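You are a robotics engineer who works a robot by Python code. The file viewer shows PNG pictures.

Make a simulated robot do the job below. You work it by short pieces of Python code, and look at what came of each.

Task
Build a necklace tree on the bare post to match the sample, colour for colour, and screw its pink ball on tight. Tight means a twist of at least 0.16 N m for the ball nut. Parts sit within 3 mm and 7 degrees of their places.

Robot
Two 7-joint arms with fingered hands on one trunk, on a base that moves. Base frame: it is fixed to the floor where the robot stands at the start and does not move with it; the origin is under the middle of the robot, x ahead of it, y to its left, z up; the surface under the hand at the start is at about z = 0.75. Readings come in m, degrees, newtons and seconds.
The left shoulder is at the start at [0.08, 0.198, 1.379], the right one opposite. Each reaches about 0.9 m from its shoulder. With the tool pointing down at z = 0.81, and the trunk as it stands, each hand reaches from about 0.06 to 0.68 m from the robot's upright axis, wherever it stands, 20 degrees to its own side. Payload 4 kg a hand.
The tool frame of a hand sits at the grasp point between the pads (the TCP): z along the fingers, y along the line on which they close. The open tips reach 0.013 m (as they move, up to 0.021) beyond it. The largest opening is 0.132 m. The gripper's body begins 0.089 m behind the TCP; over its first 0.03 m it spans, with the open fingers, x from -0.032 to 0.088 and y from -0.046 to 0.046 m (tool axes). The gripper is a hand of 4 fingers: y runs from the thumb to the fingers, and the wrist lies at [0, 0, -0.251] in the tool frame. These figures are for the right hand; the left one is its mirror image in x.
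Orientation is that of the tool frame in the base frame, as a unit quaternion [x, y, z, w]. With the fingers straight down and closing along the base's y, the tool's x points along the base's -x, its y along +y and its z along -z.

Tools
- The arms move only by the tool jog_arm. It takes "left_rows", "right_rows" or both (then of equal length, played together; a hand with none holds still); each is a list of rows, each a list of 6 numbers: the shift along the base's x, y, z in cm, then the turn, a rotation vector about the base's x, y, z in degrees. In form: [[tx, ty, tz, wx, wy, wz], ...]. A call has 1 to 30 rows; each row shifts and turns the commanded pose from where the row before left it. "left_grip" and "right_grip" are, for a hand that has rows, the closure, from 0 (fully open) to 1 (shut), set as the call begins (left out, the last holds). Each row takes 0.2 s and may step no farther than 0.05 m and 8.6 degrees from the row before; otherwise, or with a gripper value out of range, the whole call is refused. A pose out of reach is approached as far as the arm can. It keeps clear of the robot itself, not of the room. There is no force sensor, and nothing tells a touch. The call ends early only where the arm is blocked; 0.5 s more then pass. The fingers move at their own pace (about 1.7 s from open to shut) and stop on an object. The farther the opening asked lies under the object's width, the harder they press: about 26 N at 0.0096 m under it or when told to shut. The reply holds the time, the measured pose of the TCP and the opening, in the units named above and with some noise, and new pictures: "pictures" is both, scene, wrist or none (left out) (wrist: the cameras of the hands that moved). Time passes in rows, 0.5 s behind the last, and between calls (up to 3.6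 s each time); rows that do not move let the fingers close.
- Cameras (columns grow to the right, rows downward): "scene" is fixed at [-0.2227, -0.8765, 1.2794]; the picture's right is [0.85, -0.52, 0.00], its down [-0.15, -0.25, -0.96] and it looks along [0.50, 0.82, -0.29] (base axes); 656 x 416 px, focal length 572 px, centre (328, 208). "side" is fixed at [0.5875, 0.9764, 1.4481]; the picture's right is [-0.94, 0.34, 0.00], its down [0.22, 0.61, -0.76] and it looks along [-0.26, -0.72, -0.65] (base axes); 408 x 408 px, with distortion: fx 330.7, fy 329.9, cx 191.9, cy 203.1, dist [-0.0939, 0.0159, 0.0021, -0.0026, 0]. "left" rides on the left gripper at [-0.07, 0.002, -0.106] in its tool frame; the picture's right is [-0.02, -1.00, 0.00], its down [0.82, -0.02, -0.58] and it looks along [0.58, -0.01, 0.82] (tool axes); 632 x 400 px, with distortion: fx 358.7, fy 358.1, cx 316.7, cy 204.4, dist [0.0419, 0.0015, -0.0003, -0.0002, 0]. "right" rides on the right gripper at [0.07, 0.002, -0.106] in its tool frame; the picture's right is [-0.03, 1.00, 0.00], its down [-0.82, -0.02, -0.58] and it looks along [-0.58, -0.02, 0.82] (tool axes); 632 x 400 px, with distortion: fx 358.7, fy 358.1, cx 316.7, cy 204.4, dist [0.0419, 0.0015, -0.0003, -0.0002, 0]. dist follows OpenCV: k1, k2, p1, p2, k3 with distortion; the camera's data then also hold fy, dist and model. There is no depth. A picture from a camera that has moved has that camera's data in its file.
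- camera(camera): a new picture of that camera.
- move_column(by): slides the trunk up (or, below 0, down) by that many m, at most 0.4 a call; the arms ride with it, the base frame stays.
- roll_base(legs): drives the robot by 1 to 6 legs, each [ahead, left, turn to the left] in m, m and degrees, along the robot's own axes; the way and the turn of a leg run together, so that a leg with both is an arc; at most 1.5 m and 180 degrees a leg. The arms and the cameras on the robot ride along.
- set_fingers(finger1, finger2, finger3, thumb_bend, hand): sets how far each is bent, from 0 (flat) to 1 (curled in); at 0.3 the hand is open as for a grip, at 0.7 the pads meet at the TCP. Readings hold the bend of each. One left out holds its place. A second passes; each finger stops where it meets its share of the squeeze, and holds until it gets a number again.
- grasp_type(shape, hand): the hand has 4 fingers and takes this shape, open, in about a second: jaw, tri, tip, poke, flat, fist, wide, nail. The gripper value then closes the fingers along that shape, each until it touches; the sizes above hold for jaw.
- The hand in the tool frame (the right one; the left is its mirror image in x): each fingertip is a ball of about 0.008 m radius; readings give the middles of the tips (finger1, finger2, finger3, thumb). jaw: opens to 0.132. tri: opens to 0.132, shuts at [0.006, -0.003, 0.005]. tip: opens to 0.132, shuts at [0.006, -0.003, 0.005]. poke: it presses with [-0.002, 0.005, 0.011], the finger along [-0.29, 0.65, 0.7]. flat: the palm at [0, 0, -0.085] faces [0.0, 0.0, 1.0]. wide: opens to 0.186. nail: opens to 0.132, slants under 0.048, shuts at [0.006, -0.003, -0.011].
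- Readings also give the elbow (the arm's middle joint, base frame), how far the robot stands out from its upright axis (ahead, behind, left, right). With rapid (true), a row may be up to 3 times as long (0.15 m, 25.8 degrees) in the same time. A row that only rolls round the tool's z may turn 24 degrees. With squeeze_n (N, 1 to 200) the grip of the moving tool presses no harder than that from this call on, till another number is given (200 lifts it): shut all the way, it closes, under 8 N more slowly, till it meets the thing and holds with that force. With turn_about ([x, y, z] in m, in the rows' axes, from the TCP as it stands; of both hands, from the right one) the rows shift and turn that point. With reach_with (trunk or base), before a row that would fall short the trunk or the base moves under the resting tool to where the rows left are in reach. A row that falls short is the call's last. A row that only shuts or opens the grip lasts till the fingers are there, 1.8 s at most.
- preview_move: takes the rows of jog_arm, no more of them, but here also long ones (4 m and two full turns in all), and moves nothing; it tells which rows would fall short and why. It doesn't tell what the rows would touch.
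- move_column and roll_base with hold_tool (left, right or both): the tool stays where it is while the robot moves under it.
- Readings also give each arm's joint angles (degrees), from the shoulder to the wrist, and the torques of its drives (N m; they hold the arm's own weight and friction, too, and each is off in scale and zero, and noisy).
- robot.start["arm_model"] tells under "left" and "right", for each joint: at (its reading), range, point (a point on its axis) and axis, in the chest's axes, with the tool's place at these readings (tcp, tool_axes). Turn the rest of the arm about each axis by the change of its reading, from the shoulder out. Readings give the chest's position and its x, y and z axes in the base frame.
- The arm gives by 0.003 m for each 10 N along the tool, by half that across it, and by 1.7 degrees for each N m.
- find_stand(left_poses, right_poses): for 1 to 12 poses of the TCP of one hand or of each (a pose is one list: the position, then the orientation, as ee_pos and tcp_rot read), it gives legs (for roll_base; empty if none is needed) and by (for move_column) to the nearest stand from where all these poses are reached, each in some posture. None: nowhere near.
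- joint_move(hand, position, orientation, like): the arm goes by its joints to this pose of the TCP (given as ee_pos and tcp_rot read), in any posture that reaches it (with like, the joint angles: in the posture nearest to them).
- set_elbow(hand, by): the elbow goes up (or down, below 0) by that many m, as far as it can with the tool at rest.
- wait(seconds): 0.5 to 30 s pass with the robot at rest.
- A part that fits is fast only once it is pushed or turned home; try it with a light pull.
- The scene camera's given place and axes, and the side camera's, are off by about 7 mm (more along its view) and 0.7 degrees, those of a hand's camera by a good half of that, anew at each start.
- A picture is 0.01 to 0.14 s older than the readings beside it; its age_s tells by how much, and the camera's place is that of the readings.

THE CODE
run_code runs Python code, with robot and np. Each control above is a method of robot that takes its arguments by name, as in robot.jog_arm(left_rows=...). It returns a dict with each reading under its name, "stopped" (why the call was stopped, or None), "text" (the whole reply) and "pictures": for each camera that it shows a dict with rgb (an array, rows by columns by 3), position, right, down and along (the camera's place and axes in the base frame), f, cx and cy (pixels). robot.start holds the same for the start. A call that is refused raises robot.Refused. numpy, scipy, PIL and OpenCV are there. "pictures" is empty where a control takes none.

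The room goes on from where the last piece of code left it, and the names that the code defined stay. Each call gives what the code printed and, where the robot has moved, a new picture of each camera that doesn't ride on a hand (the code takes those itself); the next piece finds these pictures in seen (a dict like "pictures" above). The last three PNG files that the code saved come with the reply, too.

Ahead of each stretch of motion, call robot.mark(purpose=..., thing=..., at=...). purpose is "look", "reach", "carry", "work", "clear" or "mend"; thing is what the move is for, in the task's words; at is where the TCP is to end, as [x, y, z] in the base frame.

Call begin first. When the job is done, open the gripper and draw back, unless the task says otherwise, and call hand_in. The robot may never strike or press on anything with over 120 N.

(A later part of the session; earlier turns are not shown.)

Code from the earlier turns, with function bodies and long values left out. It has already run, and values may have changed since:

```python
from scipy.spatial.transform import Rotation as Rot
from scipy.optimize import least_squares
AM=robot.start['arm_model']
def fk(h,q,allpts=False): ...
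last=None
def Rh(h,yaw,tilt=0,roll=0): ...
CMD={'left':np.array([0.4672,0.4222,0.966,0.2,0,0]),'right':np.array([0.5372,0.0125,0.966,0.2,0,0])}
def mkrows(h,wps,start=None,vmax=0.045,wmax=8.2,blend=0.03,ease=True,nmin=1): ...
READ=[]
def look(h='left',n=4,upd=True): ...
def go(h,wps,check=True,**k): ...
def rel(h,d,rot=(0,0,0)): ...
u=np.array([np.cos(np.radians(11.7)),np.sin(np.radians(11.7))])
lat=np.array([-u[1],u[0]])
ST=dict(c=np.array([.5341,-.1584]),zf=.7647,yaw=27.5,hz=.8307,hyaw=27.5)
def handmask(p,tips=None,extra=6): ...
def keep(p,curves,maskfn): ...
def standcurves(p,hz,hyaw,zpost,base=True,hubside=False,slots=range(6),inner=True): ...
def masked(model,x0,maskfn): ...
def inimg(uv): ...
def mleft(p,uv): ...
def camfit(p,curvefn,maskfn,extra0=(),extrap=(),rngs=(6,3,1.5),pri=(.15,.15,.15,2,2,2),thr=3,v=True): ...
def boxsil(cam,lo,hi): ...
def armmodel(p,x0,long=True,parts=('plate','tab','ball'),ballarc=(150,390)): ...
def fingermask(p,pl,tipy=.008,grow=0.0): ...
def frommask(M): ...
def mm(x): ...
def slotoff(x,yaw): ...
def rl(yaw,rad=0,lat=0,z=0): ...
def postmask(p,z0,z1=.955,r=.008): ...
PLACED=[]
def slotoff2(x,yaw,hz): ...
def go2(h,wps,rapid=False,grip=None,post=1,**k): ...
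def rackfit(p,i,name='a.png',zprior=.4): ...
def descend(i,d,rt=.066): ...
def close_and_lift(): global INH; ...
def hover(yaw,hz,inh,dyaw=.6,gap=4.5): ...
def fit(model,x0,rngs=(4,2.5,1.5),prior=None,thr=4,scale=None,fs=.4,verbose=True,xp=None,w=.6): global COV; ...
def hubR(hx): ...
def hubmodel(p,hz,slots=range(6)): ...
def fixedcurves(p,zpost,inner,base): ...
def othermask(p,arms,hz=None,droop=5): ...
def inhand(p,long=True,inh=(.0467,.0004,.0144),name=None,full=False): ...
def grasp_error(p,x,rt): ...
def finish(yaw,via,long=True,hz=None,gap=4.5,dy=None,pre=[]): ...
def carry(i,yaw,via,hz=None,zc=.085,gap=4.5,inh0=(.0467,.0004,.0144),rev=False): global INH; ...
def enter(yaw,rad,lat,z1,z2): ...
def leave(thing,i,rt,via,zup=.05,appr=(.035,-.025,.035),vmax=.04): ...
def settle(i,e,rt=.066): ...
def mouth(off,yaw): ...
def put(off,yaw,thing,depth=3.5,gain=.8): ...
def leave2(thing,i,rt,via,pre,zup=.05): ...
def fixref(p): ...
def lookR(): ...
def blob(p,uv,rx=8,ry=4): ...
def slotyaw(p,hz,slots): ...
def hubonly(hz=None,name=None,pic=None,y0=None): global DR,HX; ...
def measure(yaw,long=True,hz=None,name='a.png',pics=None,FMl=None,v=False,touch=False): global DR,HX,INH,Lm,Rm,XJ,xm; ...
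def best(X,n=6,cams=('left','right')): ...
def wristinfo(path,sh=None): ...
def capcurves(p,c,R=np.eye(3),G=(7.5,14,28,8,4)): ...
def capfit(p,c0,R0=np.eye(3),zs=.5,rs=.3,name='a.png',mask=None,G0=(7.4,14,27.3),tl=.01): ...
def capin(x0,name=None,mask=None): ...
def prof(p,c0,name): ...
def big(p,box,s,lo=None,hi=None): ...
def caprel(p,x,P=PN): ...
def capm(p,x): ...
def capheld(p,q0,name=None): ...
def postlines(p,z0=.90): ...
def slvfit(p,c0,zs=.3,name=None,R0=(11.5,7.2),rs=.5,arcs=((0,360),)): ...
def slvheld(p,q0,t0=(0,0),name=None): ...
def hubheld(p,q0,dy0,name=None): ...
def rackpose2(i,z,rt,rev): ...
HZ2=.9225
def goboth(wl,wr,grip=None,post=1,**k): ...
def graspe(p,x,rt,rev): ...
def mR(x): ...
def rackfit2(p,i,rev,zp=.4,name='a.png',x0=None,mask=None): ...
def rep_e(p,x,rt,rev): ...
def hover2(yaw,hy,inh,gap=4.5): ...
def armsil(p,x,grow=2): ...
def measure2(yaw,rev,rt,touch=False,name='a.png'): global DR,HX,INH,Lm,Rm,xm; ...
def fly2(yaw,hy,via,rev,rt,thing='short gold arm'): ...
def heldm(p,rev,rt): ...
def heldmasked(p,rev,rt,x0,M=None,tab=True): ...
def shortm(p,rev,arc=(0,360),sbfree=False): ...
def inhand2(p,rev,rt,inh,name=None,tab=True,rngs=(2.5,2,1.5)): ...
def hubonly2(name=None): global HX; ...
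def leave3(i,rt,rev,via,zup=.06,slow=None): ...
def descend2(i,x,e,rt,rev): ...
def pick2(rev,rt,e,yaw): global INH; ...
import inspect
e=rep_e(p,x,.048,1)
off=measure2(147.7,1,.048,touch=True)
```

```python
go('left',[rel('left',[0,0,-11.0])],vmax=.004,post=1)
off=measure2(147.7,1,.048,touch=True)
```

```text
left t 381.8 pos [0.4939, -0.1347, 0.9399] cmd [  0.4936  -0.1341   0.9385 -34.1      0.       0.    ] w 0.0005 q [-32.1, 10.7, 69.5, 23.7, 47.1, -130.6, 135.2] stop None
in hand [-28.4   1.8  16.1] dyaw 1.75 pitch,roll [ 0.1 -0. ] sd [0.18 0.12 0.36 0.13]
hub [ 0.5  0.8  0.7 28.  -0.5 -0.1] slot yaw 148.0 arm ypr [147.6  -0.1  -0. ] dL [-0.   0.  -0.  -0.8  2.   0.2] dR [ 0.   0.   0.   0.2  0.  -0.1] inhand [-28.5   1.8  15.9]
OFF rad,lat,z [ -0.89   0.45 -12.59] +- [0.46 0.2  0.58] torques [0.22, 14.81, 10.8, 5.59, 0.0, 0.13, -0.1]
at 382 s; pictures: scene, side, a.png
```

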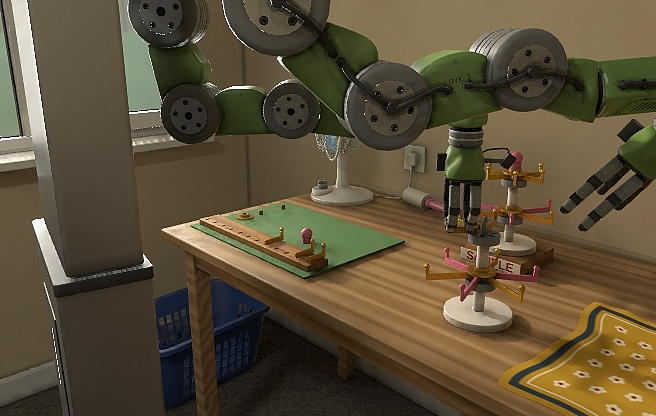

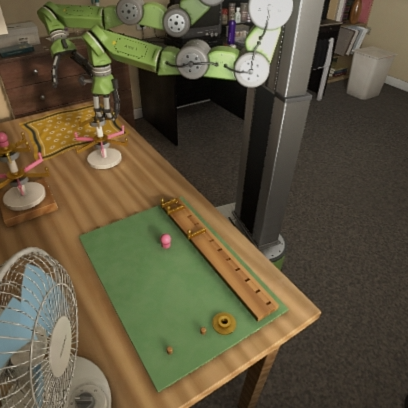

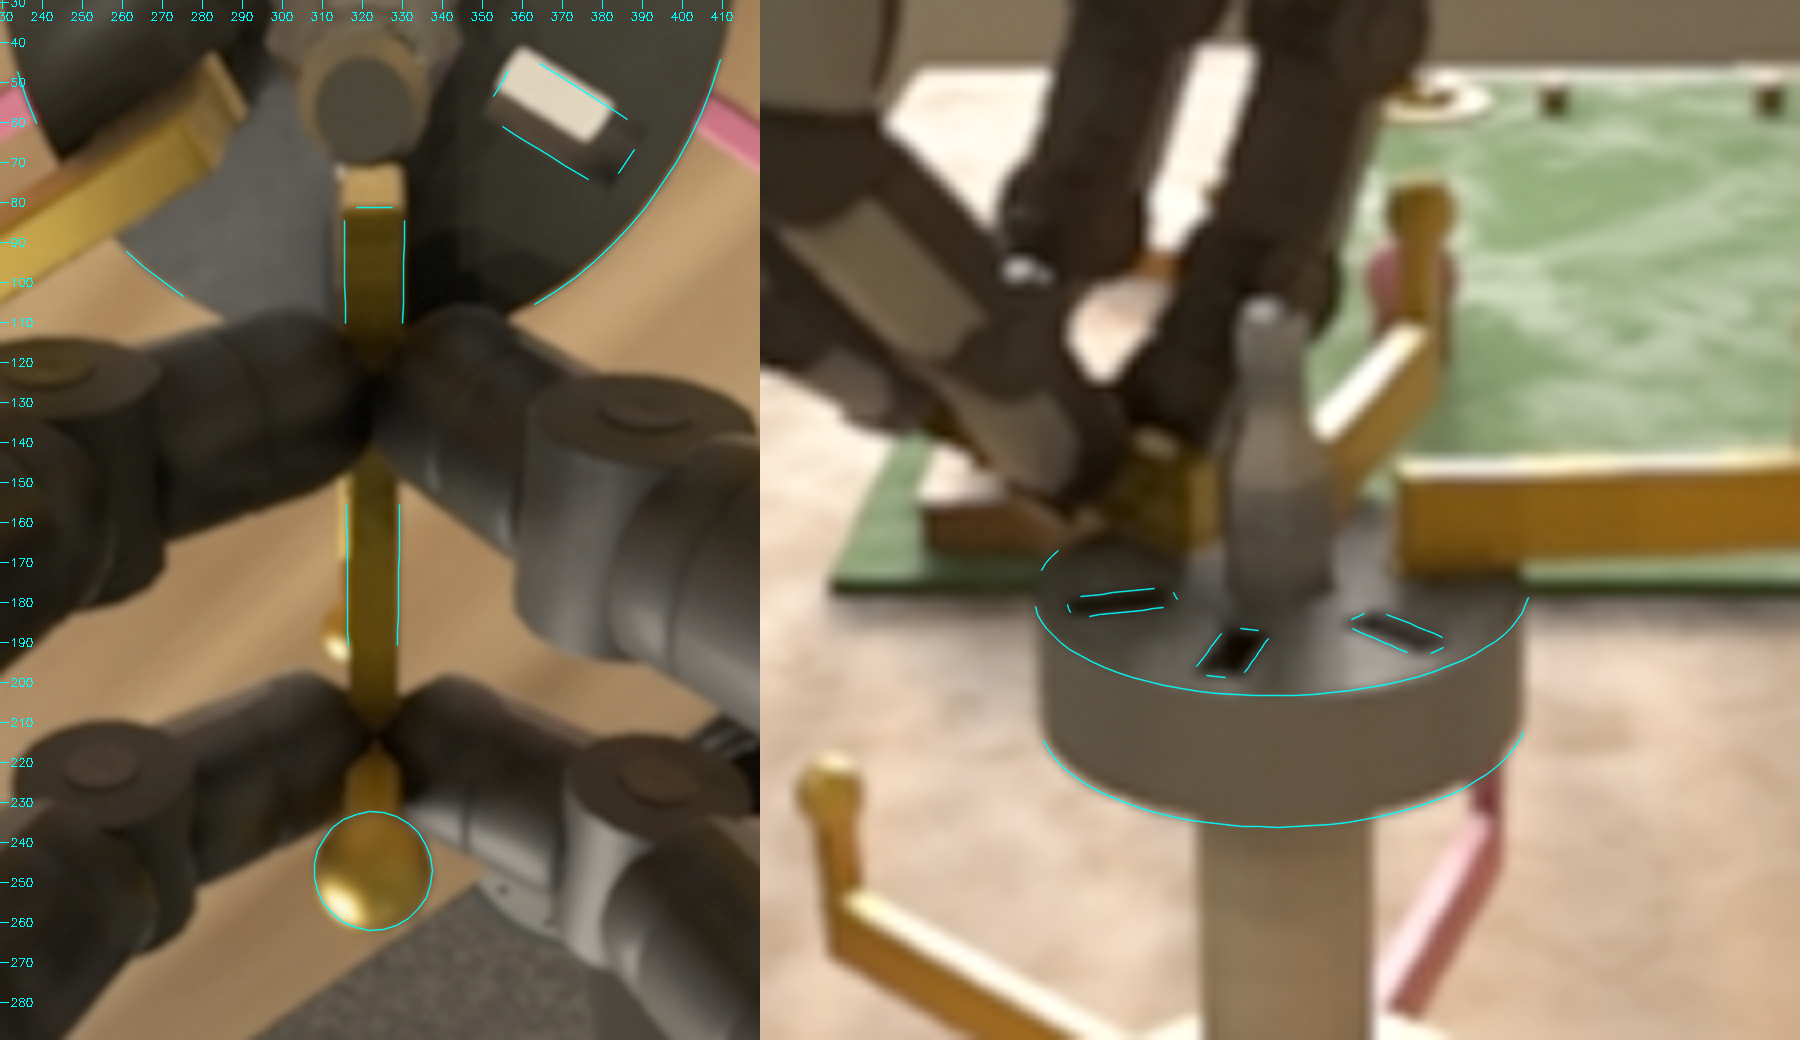

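```python
def longrows(h,wps,start=None):
    c=(CMD[h] if start is None else start).copy(); rows=[]
    for w in wps:
        w=np.array(w,float); n=int(max(1,np.ceil(abs(w[3]-c[3])/60)))
        for k in range(1,n+1):
            a=c+(w-c)*(k-1)/n; b=c+(w-c)*k/n
            Ra_=Rh(*a[3:]); Rb_=Rh(*b[3:])
            Ra_=Ra_ if isinstance(Ra_,np.ndarray) else Ra_.as_matrix(); Rb_=Rb_ if isinstance(Rb_,np.ndarray) else Rb_.as_matrix()
            rows.append([float(v) for v in np.r_[(b[:3]-a[:3])*100,Rot.from_matrix(Rb_@Ra_.T).as_rotvec(degrees=True)]])
        c=w
    return rows
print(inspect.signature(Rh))
c=CMD['left'].copy()
def slotp(yaw,rt,hy,z): return np.r_[ST['c']+rl(yaw,rt)[:2],z,hy,0,0]
for i in (7,10,11):
  for rev in (0,1):
    wps=[c+[0,0,.06,0,0,0],[.47,.1,.95,(-34+11.7-180*rev)/2,0,0],rackpose2(i,.83,.048,rev),rackpose2(i,.79,.048,rev)]
    t=robot.preview_move(left_rows=longrows('left',wps))['text']; print(i,rev,t[:400])
for yaw,hy in ((267.5,-273.7),(327.5,-213.7),(207.5,-333.7),(267.5,-92.5),(327.5,-32.5),(207.5,-152.5)):
    wps=[c+[0,0,.06,0,0,0],slotp(yaw,.048,hy,.998),slotp(yaw,.048,hy,.938)]
    t=robot.preview_move(left_rows=longrows('left',wps))['text']; print(yaw,hy,t[:400])
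```

```text
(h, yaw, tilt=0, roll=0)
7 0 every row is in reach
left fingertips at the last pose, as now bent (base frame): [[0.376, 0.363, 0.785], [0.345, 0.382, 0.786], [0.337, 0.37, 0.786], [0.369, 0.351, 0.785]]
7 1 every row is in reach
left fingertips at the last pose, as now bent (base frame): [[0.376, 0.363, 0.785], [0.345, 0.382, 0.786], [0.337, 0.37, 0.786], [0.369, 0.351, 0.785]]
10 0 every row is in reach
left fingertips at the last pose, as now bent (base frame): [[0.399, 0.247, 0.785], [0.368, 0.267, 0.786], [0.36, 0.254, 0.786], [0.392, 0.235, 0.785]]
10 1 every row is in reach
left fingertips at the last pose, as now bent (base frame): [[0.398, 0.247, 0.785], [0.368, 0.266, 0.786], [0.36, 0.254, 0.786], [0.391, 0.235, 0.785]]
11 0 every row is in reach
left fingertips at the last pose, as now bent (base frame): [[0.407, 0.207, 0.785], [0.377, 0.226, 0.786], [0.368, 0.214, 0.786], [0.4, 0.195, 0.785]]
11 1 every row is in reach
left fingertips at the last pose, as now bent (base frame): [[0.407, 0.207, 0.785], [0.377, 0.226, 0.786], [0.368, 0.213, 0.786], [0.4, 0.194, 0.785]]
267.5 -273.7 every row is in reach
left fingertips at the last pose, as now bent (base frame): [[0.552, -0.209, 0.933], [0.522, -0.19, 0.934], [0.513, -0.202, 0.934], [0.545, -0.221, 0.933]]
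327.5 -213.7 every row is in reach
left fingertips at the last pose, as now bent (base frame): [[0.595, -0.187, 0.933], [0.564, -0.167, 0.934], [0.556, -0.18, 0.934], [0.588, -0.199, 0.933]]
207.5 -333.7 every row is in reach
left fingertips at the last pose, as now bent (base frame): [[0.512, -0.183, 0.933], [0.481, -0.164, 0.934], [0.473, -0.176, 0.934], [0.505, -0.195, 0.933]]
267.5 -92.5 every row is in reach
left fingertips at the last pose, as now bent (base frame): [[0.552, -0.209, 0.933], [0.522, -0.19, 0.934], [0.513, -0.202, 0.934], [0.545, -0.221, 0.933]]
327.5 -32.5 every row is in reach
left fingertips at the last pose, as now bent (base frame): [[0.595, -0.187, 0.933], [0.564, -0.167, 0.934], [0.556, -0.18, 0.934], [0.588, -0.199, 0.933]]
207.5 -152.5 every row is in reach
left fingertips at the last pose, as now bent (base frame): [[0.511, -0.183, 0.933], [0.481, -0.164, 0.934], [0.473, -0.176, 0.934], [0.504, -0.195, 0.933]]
at 382 s; pictures: scene, side
```

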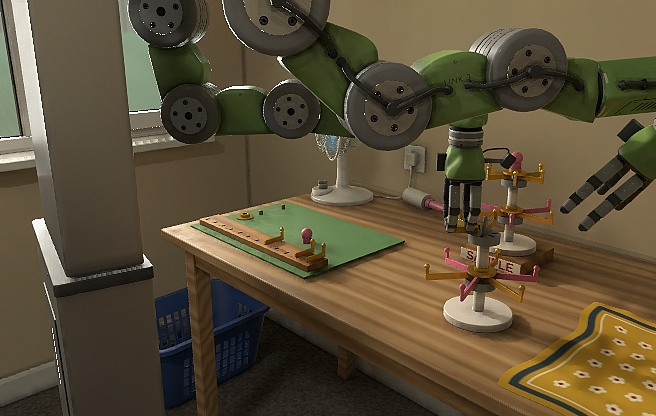

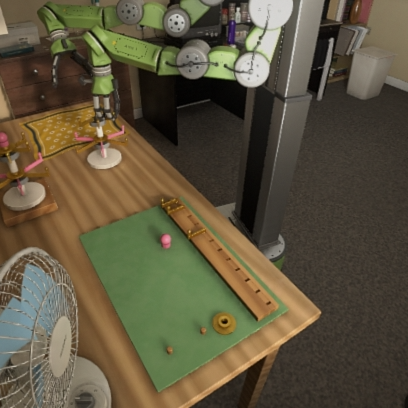

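```python
for h,cm,r in READ:
    if h=='left' and cm[2]<.86 and cm[1]<.45 and cm[1]>.15:
        d=np.hypot(cm[0]-.063,cm[1]-.134)
        print(round(r['time'],0) if 'time' in r else '',cm.round(3),round(d,3),np.round(r['left_joint angles'],0) if 'left_joint angles' in r else list(r.keys()))
```

```text
[ 0.355  0.446  0.835 11.7    0.     0.   ] 0.428 [  63.   -1.   50.   42.   36. -110.   74.]
 [ 0.355  0.447  0.79  11.7    0.     0.   ] 0.428 [ 63.   4.  41.  38.  30. -99.  69.]
 [ 0.355  0.446  0.79  11.7    0.     0.   ] 0.428 [ 63.   4.  41.  38.  30. -99.  69.]
 [ 0.355  0.446  0.85  11.7    0.     0.   ] 0.428 [  63.   -2.   53.   41.   36. -111.   75.]
 [ 0.364  0.408  0.828 11.7    0.     0.   ] 0.407 [  59.  -13.   68.   31.   32. -103.   74.]
 [ 0.364  0.409  0.789 11.7    0.     0.   ] 0.408 [ 60.  -8.  60.  27.  29. -94.  70.]
 [ 0.364  0.409  0.811 11.7    0.     0.   ] 0.408 [ 60. -10.  65.  28.  30. -98.  72.]
 [ 0.388  0.292  0.792 11.7    0.     0.   ] 0.361 [ 46. -31.  74.  37.  29. -96.  84.]
 [ 0.388  0.292  0.814 11.7    0.     0.   ] 0.361 [ 46. -34.  78.  39.  30. -99.  86.]
 [ 0.38   0.331  0.791 11.7    0.     0.   ] 0.373 [ 51. -25.  72.  32.  28. -95.  79.]
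 [ 0.379  0.33   0.79  11.7    0.     0.   ] 0.372 [ 51. -24.  70.  35.  29. -96.  80.]
 [ 0.379  0.33   0.812 11.7    0.     0.   ] 0.372 [ 51. -27.  74.  36.  30. -99.  81.]
 [  0.512   0.423   0.806 -52.527   0.      0.   ] 0.534 [  32.   23.   46.   15.   32. -101.   36.]
 [  0.511   0.424   0.775 -52.527   0.      0.   ] 0.533 [ 33.  26.  39.  15.  29. -95.  34.]
 [  0.511   0.424   0.799 -52.527   0.      0.   ] 0.533 [ 33.  23.  45.  16.  31. -99.  35.]
at 382 s; pictures: none, as the robot has not moved
```

```python
print(AM['left']['range']); print(np.round(AM['left']['point'],3)); print(np.round(AM['left']['axis'],2))
ch=np.array(last['chest position'])
def ikq3(ps,q3,q0,ch=ch):
    Rt=Rh('left',*ps[3:])
    def f(v):
        q=np.r_[v[:2],q3,v[2:]]; p_,R_=fk('left',q)
        return np.r_[(p_+ch-ps[:3])*1000,Rot.from_matrix(R_@Rt.T).as_rotvec(degrees=True)*5]
    s=least_squares(f,np.r_[q0[:2],q0[3:]]); return np.r_[s.x[:2],q3,s.x[2:]],np.linalg.norm(s.fun)
for i,z in ((11,.826),(11,.79),(10,.826),(7,.826)):
    for q3 in (40,50,60,70,80):
        q,er=ikq3(rackpose2(i,z,.048,1),q3,np.array([35,-30,70,40,30,-100,-80.]))
        pts=fk('left',q,True)[2]+ch
        print(i,z,q.round(0),round(er,2),pts[2].round(3),pts[3].round(3))
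```

```text
[[-107.0, 107.0], [-66.0, 124.0], [-26.0, 95.0], [2.0, 147.0], [-164.0, 164.0], [-164.0, 164.0], [-172.0, 172.0]]
[[ 0.078  0.196  0.1  ]
 [ 0.078  0.196  0.   ]
 [ 0.003  0.126 -0.132]
 [ 0.1    0.217 -0.241]
 [ 0.176  0.288 -0.238]
 [ 0.317  0.419 -0.16 ]
 [ 0.317  0.419 -0.23 ]]
[[-0.   -0.    1.  ]
 [ 0.68 -0.73  0.  ]
 [ 0.68 -0.73  0.  ]
 [ 0.68 -0.73  0.  ]
 [-0.68 -0.63 -0.37]
 [-0.24 -0.83  0.5 ]
 [-0.   -0.    1.  ]]
11 0.826 [  13.  -20.   40.   90.  125. -219.   33.] 0.0 [0.007 0.12  1.154] [0.096 0.141 1.009]
11 0.826 [  13.  -25.   50.   82.   51. -136.  -40.] 0.0 [-0.007  0.116  1.16 ] [0.093 0.14  1.023]
11 0.826 [  13.  -31.   60.   74.   48. -131.  -44.] 0.0 [-0.02   0.113  1.168] [0.09  0.14  1.039]
11 0.826 [  13.  -36.   70.   66.   44. -125.  -48.] 0.0 [-0.032  0.111  1.176] [0.089 0.139 1.057]
11 0.826 [  13.  -40.   80.   57.   40. -119.  -51.] 0.0 [-0.043  0.108  1.184] [0.088 0.139 1.078]
11 0.79 [  13.  -21.   40.   84.   47. -129.  -45.] 0.0 [0.004 0.119 1.155] [0.09  0.139 1.008]
11 0.79 [  13.  -26.   50.   76.   44. -125.  -48.] 0.0 [-0.009  0.116  1.161] [0.089 0.139 1.022]
11 0.79 [  13.  -31.   60.   68.   41. -120.  -51.] 0.0 [-0.022  0.113  1.168] [0.088 0.139 1.039]
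11 0.79 [  13.  -36.   70.   59.   38. -115.  -53.] 0.0 [-0.033  0.111  1.176] [0.089 0.139 1.057]
11 0.79 [  13.  -40.   80.   50.   35. -109.  -56.] 0.0 [-0.042  0.108  1.183] [0.09  0.139 1.078]
10 0.826 [  20.  -19.   40.   89.   55. -141.  -44.] 0.0 [0.01  0.114 1.154] [0.097 0.146 1.009]
10 0.826 [  20.  -25.   50.   82.   51. -136.  -47.] 0.0 [-0.003  0.109  1.16 ] [0.095 0.145 1.023]
10 0.826 [  20.  -30.   60.   74.   48. -131.  -51.] 0.0 [-0.016  0.104  1.167] [0.093 0.144 1.039]
10 0.826 [  20.  -35.   70.   65.   44. -125.  -55.] 0.0 [-0.027  0.1    1.174] [0.091 0.143 1.058]
10 0.826 [  20.  -40.   80.   56.   40. -119.  -58.] 0.0 [-0.038  0.096  1.183] [0.09  0.143 1.078]
7 0.826 [  38.  -13.   40.   81.  127. -221.   10.] 0.0 [0.034 0.11  1.148] [0.12  0.178 1.016]
7 0.826 [  38.  -18.   50.   73.   50. -134.  -67.] 0.0 [0.023 0.102 1.152] [0.118 0.177 1.03 ]
7 0.826 [  38.  -22.   60.   65.   46. -129.  -71.] 0.0 [0.013 0.094 1.157] [0.116 0.175 1.046]
7 0.826 [  38.  -27.   70.   56.   43. -123.  -74.] 0.0 [0.004 0.086 1.162] [0.115 0.175 1.065]
7 0.826 [  38.  -30.   80.   45.   39. -117.  -78.] 0.0 [-0.003  0.08   1.167] [0.115 0.174 1.086]
at 382 s; pictures: none, as the robot has not moved
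```

```python
PLACED.append((147.7,HZ2,False))
via=[[.495,-.05,1.0,-55,0,0],[.495,.14,.93,-108,0,0],[.43,.31,.85,-155,0,0]]
rows,path=mkrows('left',[CMD['left']+[0,0,.06,0,0,0]]+via+[rackpose2(7,.826,.048,1)],vmax=.042,blend=.05); print(len(rows),wristinfo(path)[::2].tolist())
x,e=leave3(7,.048,1,via)
```

```text
19 [[0.507, -31.73, 0.122, 0.521], [0.5, -30.455, 0.065, 0.505], [0.472, -23.565, 0.063, 0.476], [0.451, -16.543, 0.081, 0.458], [0.438, -9.162, 0.102, 0.45], [0.431, -1.464, 0.124, 0.449], [0.42, 6.57, 0.15, 0.446], [0.409, 15.214, 0.178, 0.446], [0.404, 24.4, 0.206, 0.453], [0.38, 35.502, 0.229, 0.444]]
grip 0.0168 jaw [[-0.0178, 0.0175, 0.0061], [0.0177, 0.0158, 0.0053], [0.0181, -0.0175, 0.0052], [-0.0195, -0.0154, 0.0047]] None
left t 388.5 pos [0.3555, 0.3649, 0.828] cmd [   0.3557    0.3654    0.826  -168.3       0.        0.    ] w 0.0173 q [38.0, -12.6, 40.2, 81.9, 54.5, -140.7, -62.0] stop None
fit [327.7  358.31 774.42  11.87   0.    -0.03] 
 sd [0.11 0.07 0.24 0.14 0.1  0.1 ] n 87 med 0.37 inl 0.66
grasp err rad,lat,z [ -0.47  -1.37 -37.51] yaw 0.07
hub [ 0.1  0.3  0.6 27.1 -2.1  0. ]
at 388 s; pictures: scene, side, a.png, b.png
```

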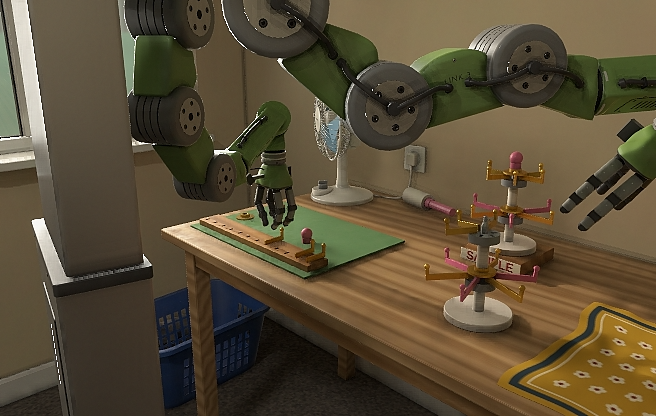

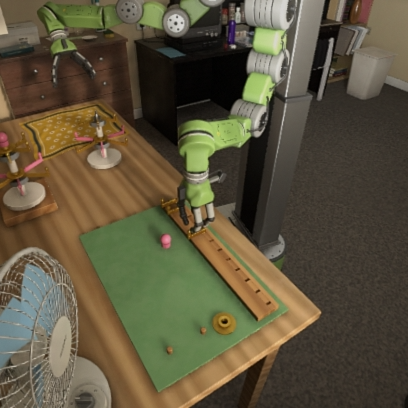

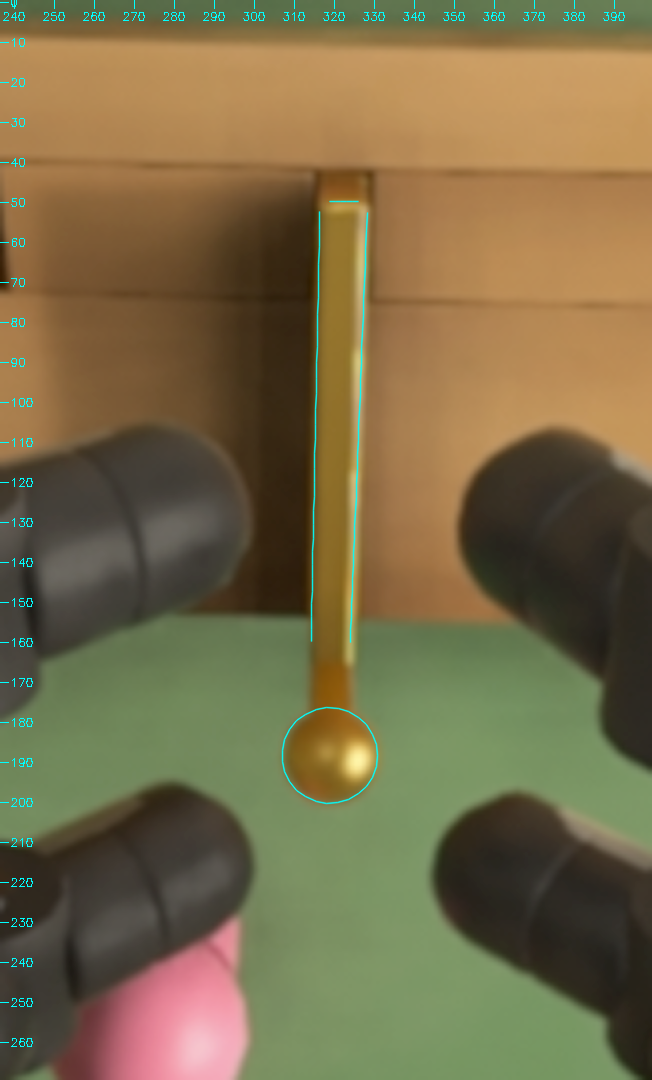

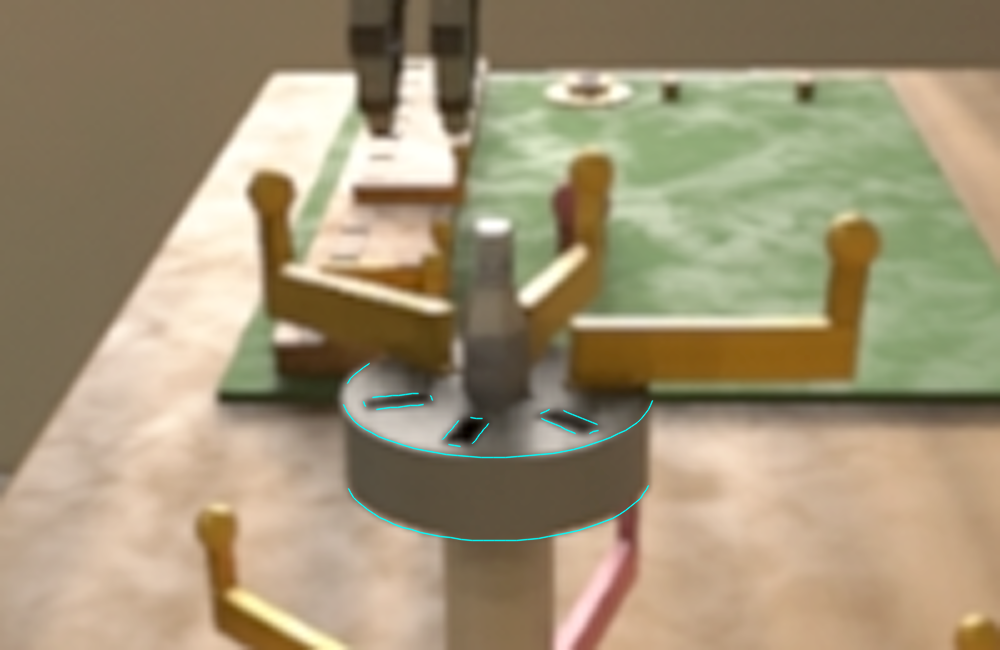

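```python
def descend3(i,x,e,rt,rev):
    r=go('left',[rel('left',[e[0],e[1],e[2]*.4]),rel('left',e+[0,0,.3])],vmax=.012,post=1,blend=.01); print(r['left_joint torques'])
    p=look(n=5); x0=x.copy(); x0[:2]+=u*2.3*rev+lat*.8; x=rackfit2(p,i,rev,zp=.7,x0=x0); e=rep_e(p,x,rt,rev); return x,e
e[:2]+=u*.6
x,e=descend3(7,x,e,.048,1)
```

```text
left t 390.0 pos [0.3572, 0.3655, 0.7898] cmd [   0.3561    0.3641    0.7888 -168.3       0.        0.    ] w 0.0173 q [37.9, -10.4, 33.1, 81.1, 47.4, -130.6, -68.9] stop None
[0.14, 7.72, 8.72, 5.7, -0.05, -0.07, -0.03]
fit [328.89 358.12 775.03  11.97   0.01  -0.07] 
 sd [0.12 0.06 0.19 0.1  0.1  0.1 ] n 89 med 0.45 inl 0.61
grasp err rad,lat,z [ 0.98 -0.93  0.05] yaw 0.2
at 390 s; pictures: scene, side, a.png
```

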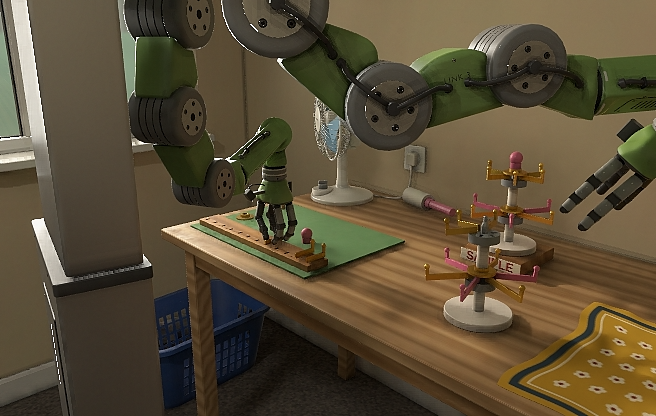

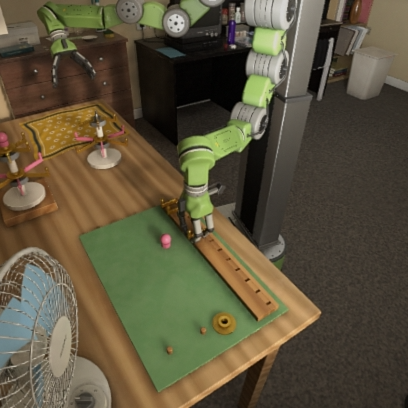

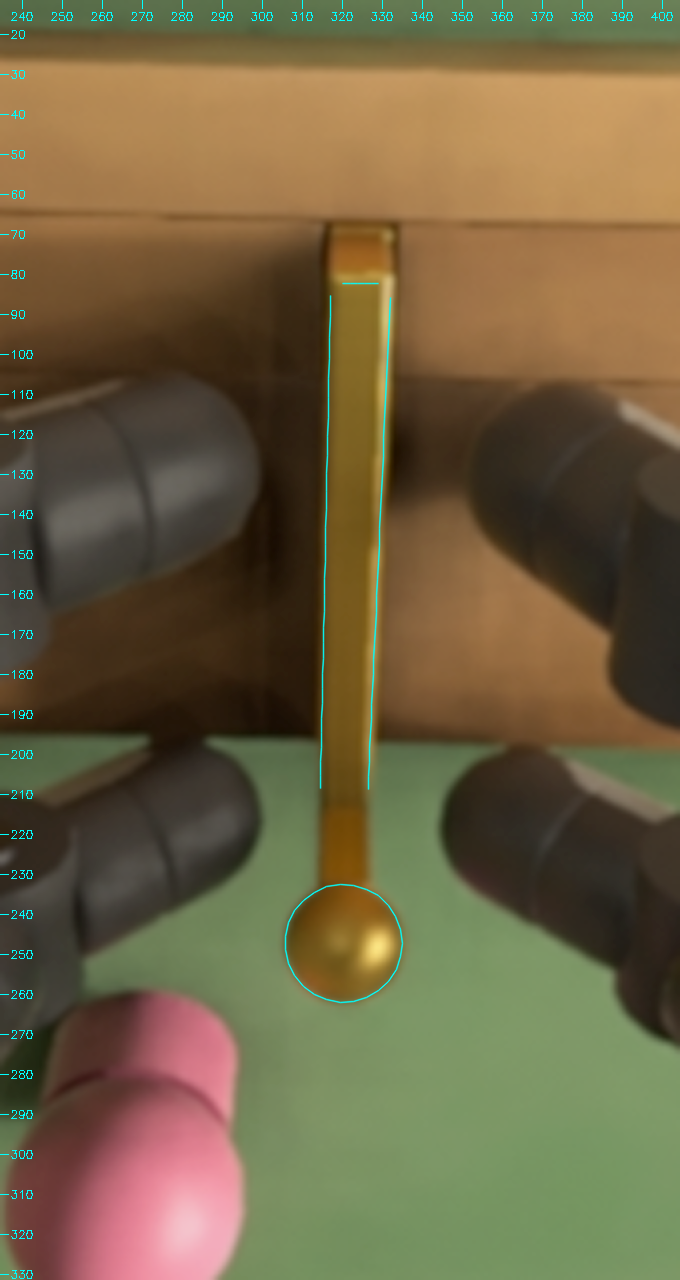

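```python
PB1=look(n=6)
dy=pick2(1,.048,e,267.5)
PB2=look(n=6)
```

```text
grip 0.0 jaw [[-0.0184, 0.0079, 0.0049], [0.0184, 0.0064, 0.0051], [0.0186, -0.0083, 0.0041], [-0.0193, -0.0065, 0.0054]] None
guess [-29.    1.   14.2]
in hand [-29.5   1.9  14.3] dyaw 2.53 pitch,roll [-0.1  0.1] sd [0.06 0.04 0.15 0.14]
at 393 s; pictures: scene, side, c.png
```

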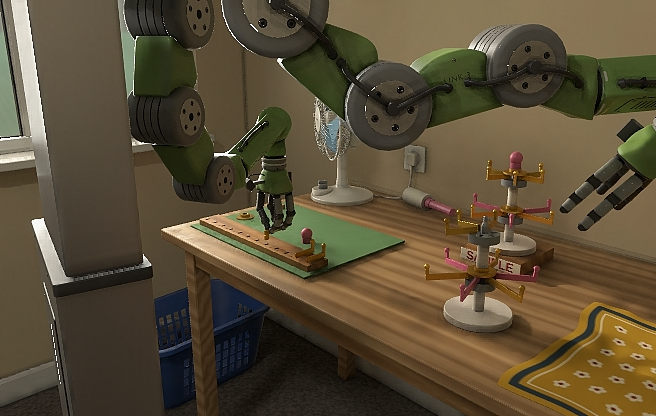

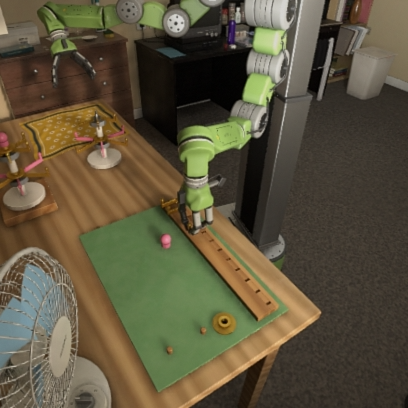

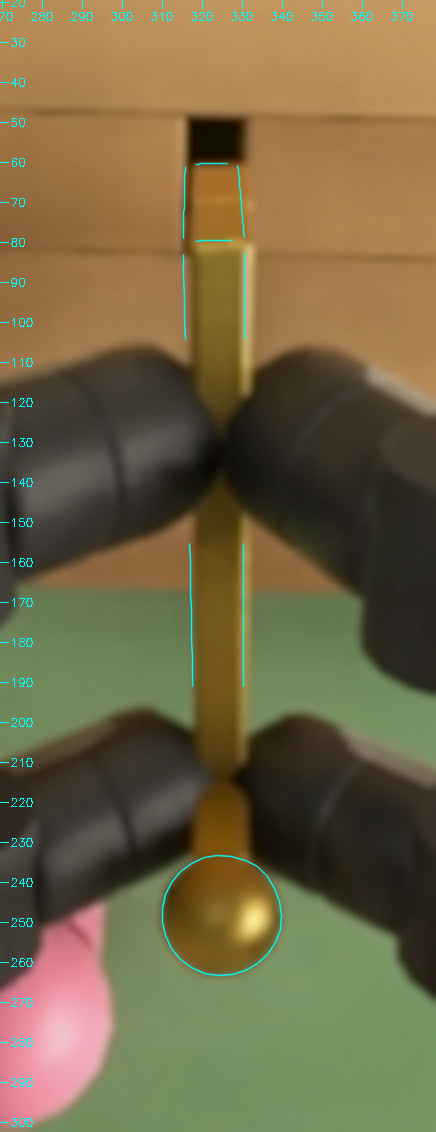

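```python
INH=np.array([-.029,.0012,.0150])
off=fly2(267.2,-274.3,[[.385,.34,.875,-172,0,0],[.485,.15,.945,-208,0,0],[.48,-.08,1.01,-250,0,0]],1,.048)
```

```text
19 [[0.374, 38.068, 0.245, 0.447], [0.383, 23.185, 0.164, 0.417], [0.415, 2.73, 0.117, 0.432], [0.439, -16.77, 0.074, 0.445], [0.52, -31.847, 0.057, 0.523]]
left t 398.1 pos [0.5332, -0.2042, 0.973] cmd [   0.5323   -0.2061    0.9732 -274.3       0.        0.    ] w 0.0 q [-36.0, 42.1, 24.4, 44.4, 56.7, -143.9, -91.6] stop None
left t 399.1 pos [0.533, -0.2053, 0.9576] cmd [   0.5323   -0.2061    0.9572 -274.3       0.        0.    ] w 0.0 q [-36.0, 42.0, 22.1, 45.2, 54.3, -140.8, -94.0] stop None
in hand [-29.    1.   14.5] dyaw 1.49 pitch,roll [-1.   0.2] sd [0.04 0.06 0.15 0.12]
hub [ 0.1  0.5  0.8 27.4 -2.7  0.6] slot yaw 267.4 arm ypr [-92.8  -1.    0.2] dL [-0.   0.  -0.   0.8 -1.1 -1.3] dR [ 0.1  0.  -0.   0.3 -0.7 -0.2] inhand [-29.    1.   14.3]
OFF rad,lat,z [-2.65  0.96  4.65] +- [0.1  0.12 0.25] torques [0.38, 19.27, 10.92, 5.87, -0.05, 0.01, -0.03]
at 399 s; pictures: scene, side, a.png
```

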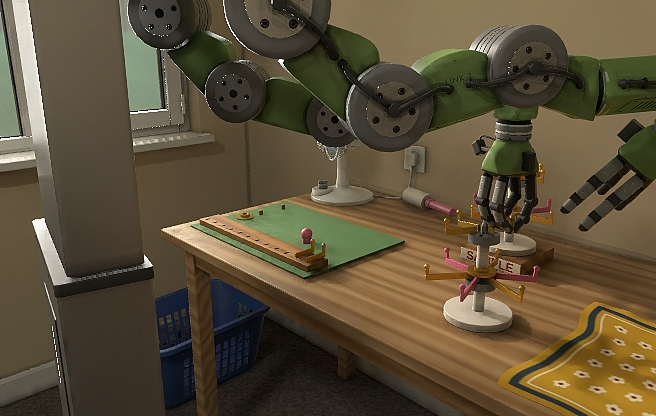

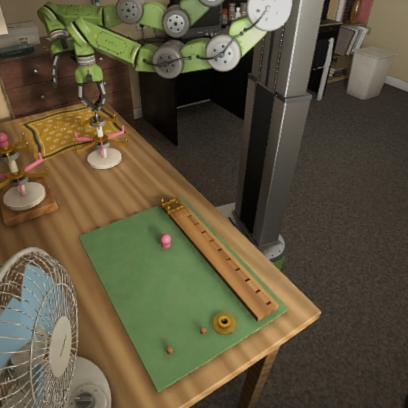

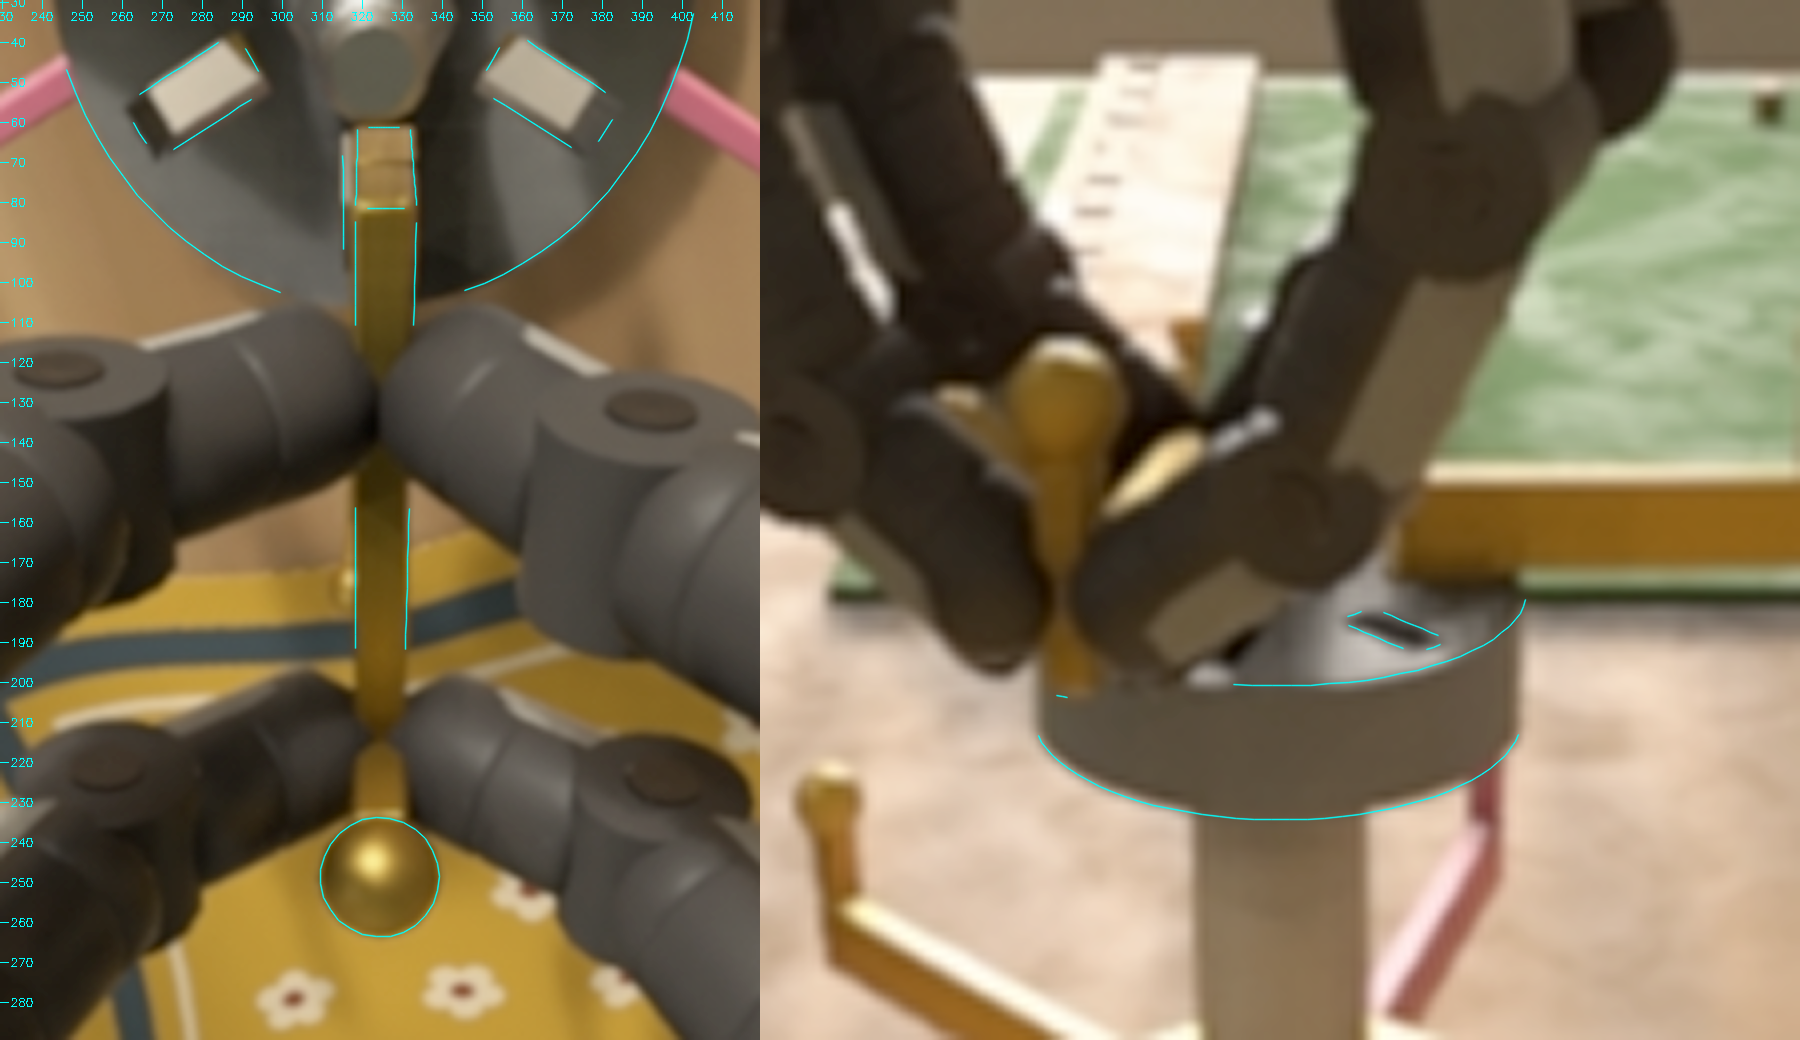

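```python
go('left',[rel('left',rl(267.4,2.1,-.8,-2.0))],vmax=.002,post=1)
off=measure2(267.4,1,.048)
```

```text
left t 400.0 pos [0.5343, -0.2068, 0.9547] cmd [   0.5314   -0.2081    0.9552 -274.3       0.        0.    ] w 0.0 q [-36.2, 42.4, 21.5, 45.0, 53.8, -140.1, -94.3] stop None
in hand [-29.    1.   14.4] dyaw 1.48 pitch,roll [-1. -0.] sd [0.05 0.06 0.15 0.13]
hub [ 0.2  0.6  1.  27.3 -3.   0.8] slot yaw 267.3 arm ypr [-92.7  -1.1  -0. ] dL [ 0.   0.  -0.  -0.2 -1.4 -0.7] dR [ 0.   0.   0.   0.2 -0.5 -0.1] inhand [-29.    1.   14.4]
OFF rad,lat,z [-0.14  0.48  2.83] +- [0.1  0.13 0.27] torques [0.52, 19.61, 10.67, 5.33, -0.07, -0.01, -0.05]
at 400 s; pictures: scene, side, a.png
```

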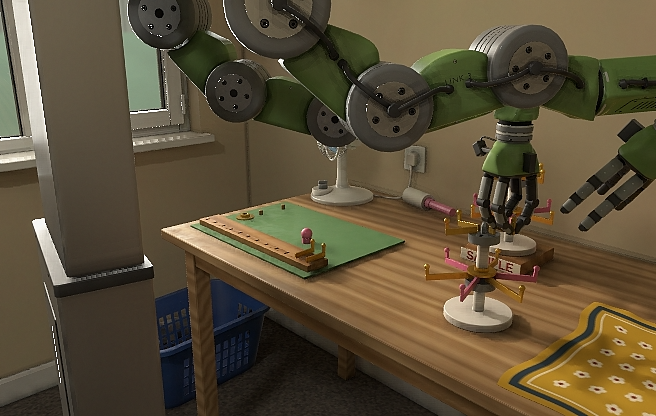

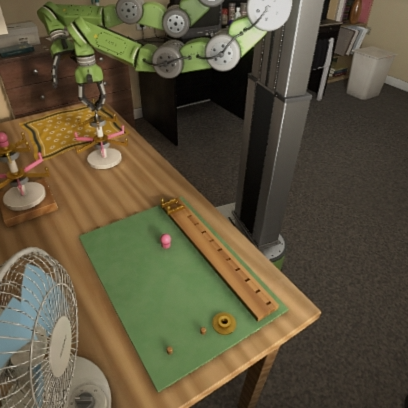

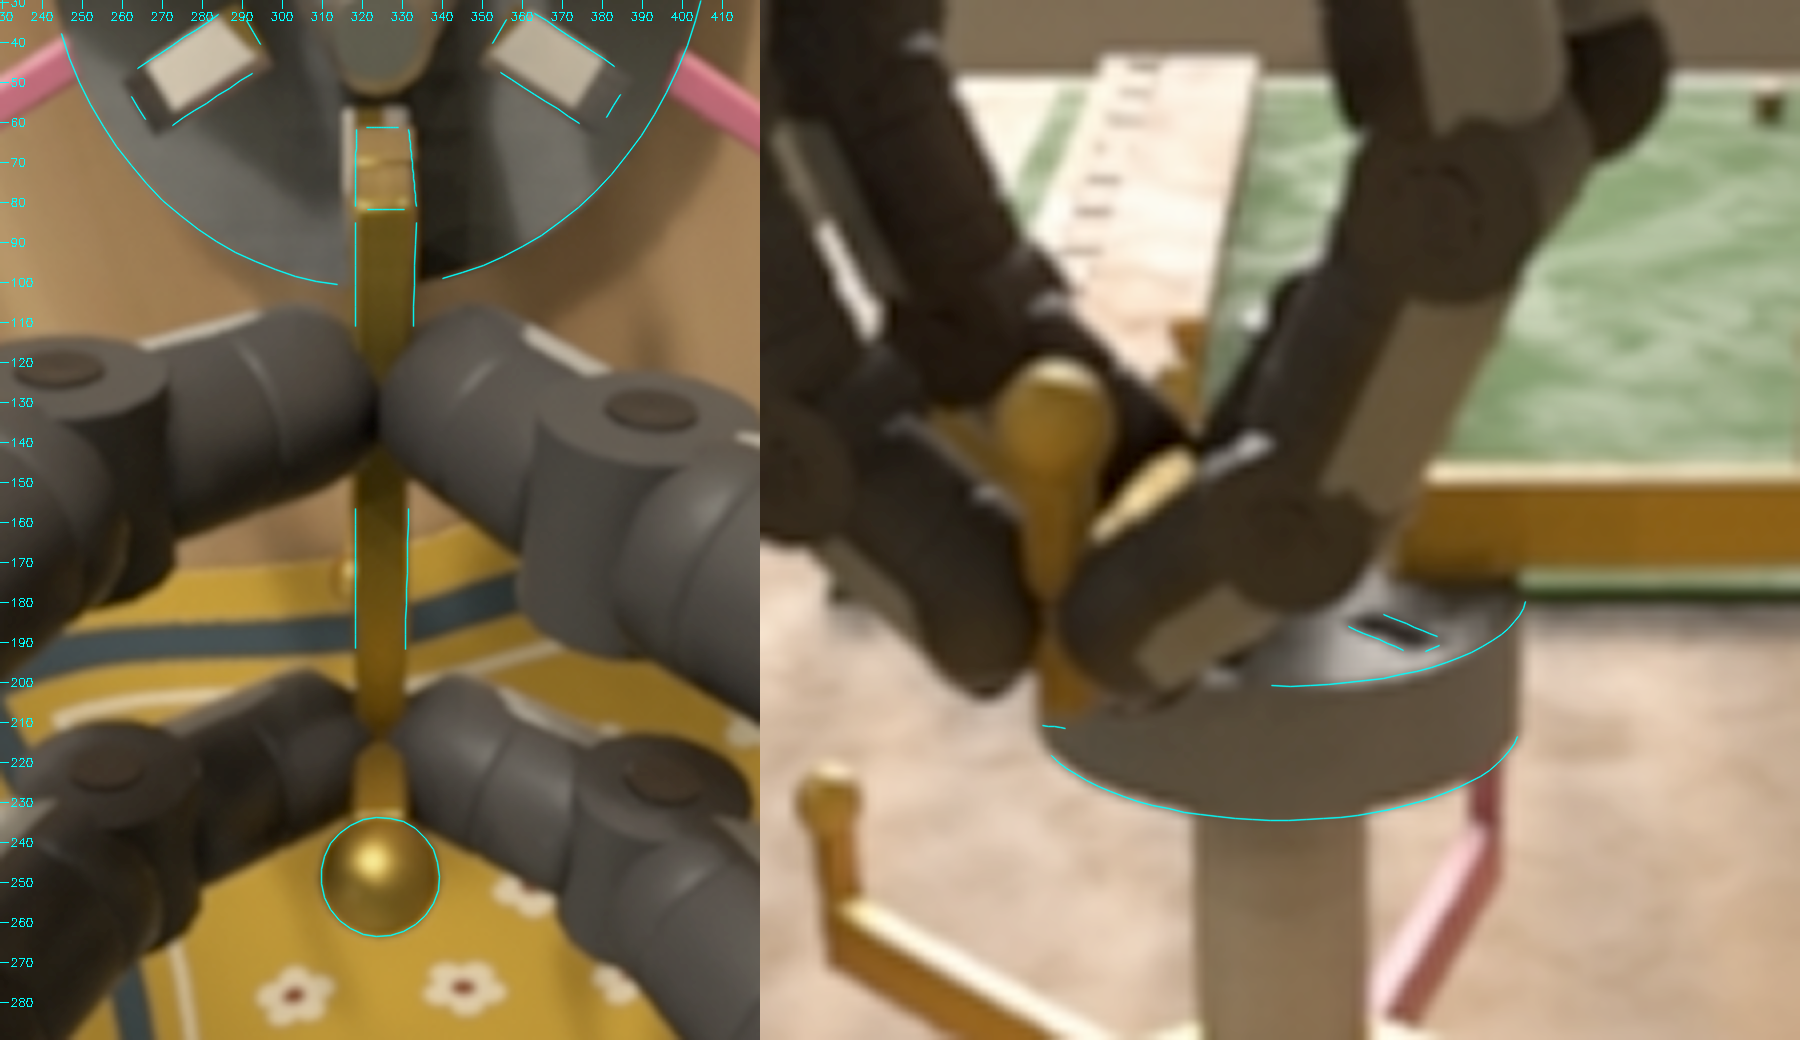

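```python
off[1]=.65; off[0]=0.1
put(off,267.3,'short gold arm',gain=.75)
off=measure2(267.3,1,.048,touch=True)
```

```text
at mouth [-0.05  0.68  0.  ]
left t 401.7 pos [0.5315, -0.2066, 0.9501] cmd [   0.5309   -0.2081    0.9489 -274.3       0.        0.    ] w 0.0 q [-36.3, 42.0, 21.0, 45.4, 53.1, -139.1, -94.9] stop None
in hand [-28.7   0.7  14.9] dyaw 0.87 pitch,roll [-0.3 -0.3] sd [0.08 0.22 0.36 0.13]
hub [ 0.4  0.8  1.  27.2 -3.4  1. ] slot yaw 267.2 arm ypr [-93.4   0.   -0.3] dL [-0.   0.  -0.  -0.9 -0.3 -1.8] dR [ 0.  -0.  -0.   0.  -0.4 -0.1] inhand [-28.7   0.7  15. ]
OFF rad,lat,z [ 0.06 -0.37 -3.51] +- [0.29 0.16 0.37] torques [0.07, 19.01, 10.9, 5.71, 0.06, -0.1, 0.02]
at 402 s; pictures: scene, side, a.png
```

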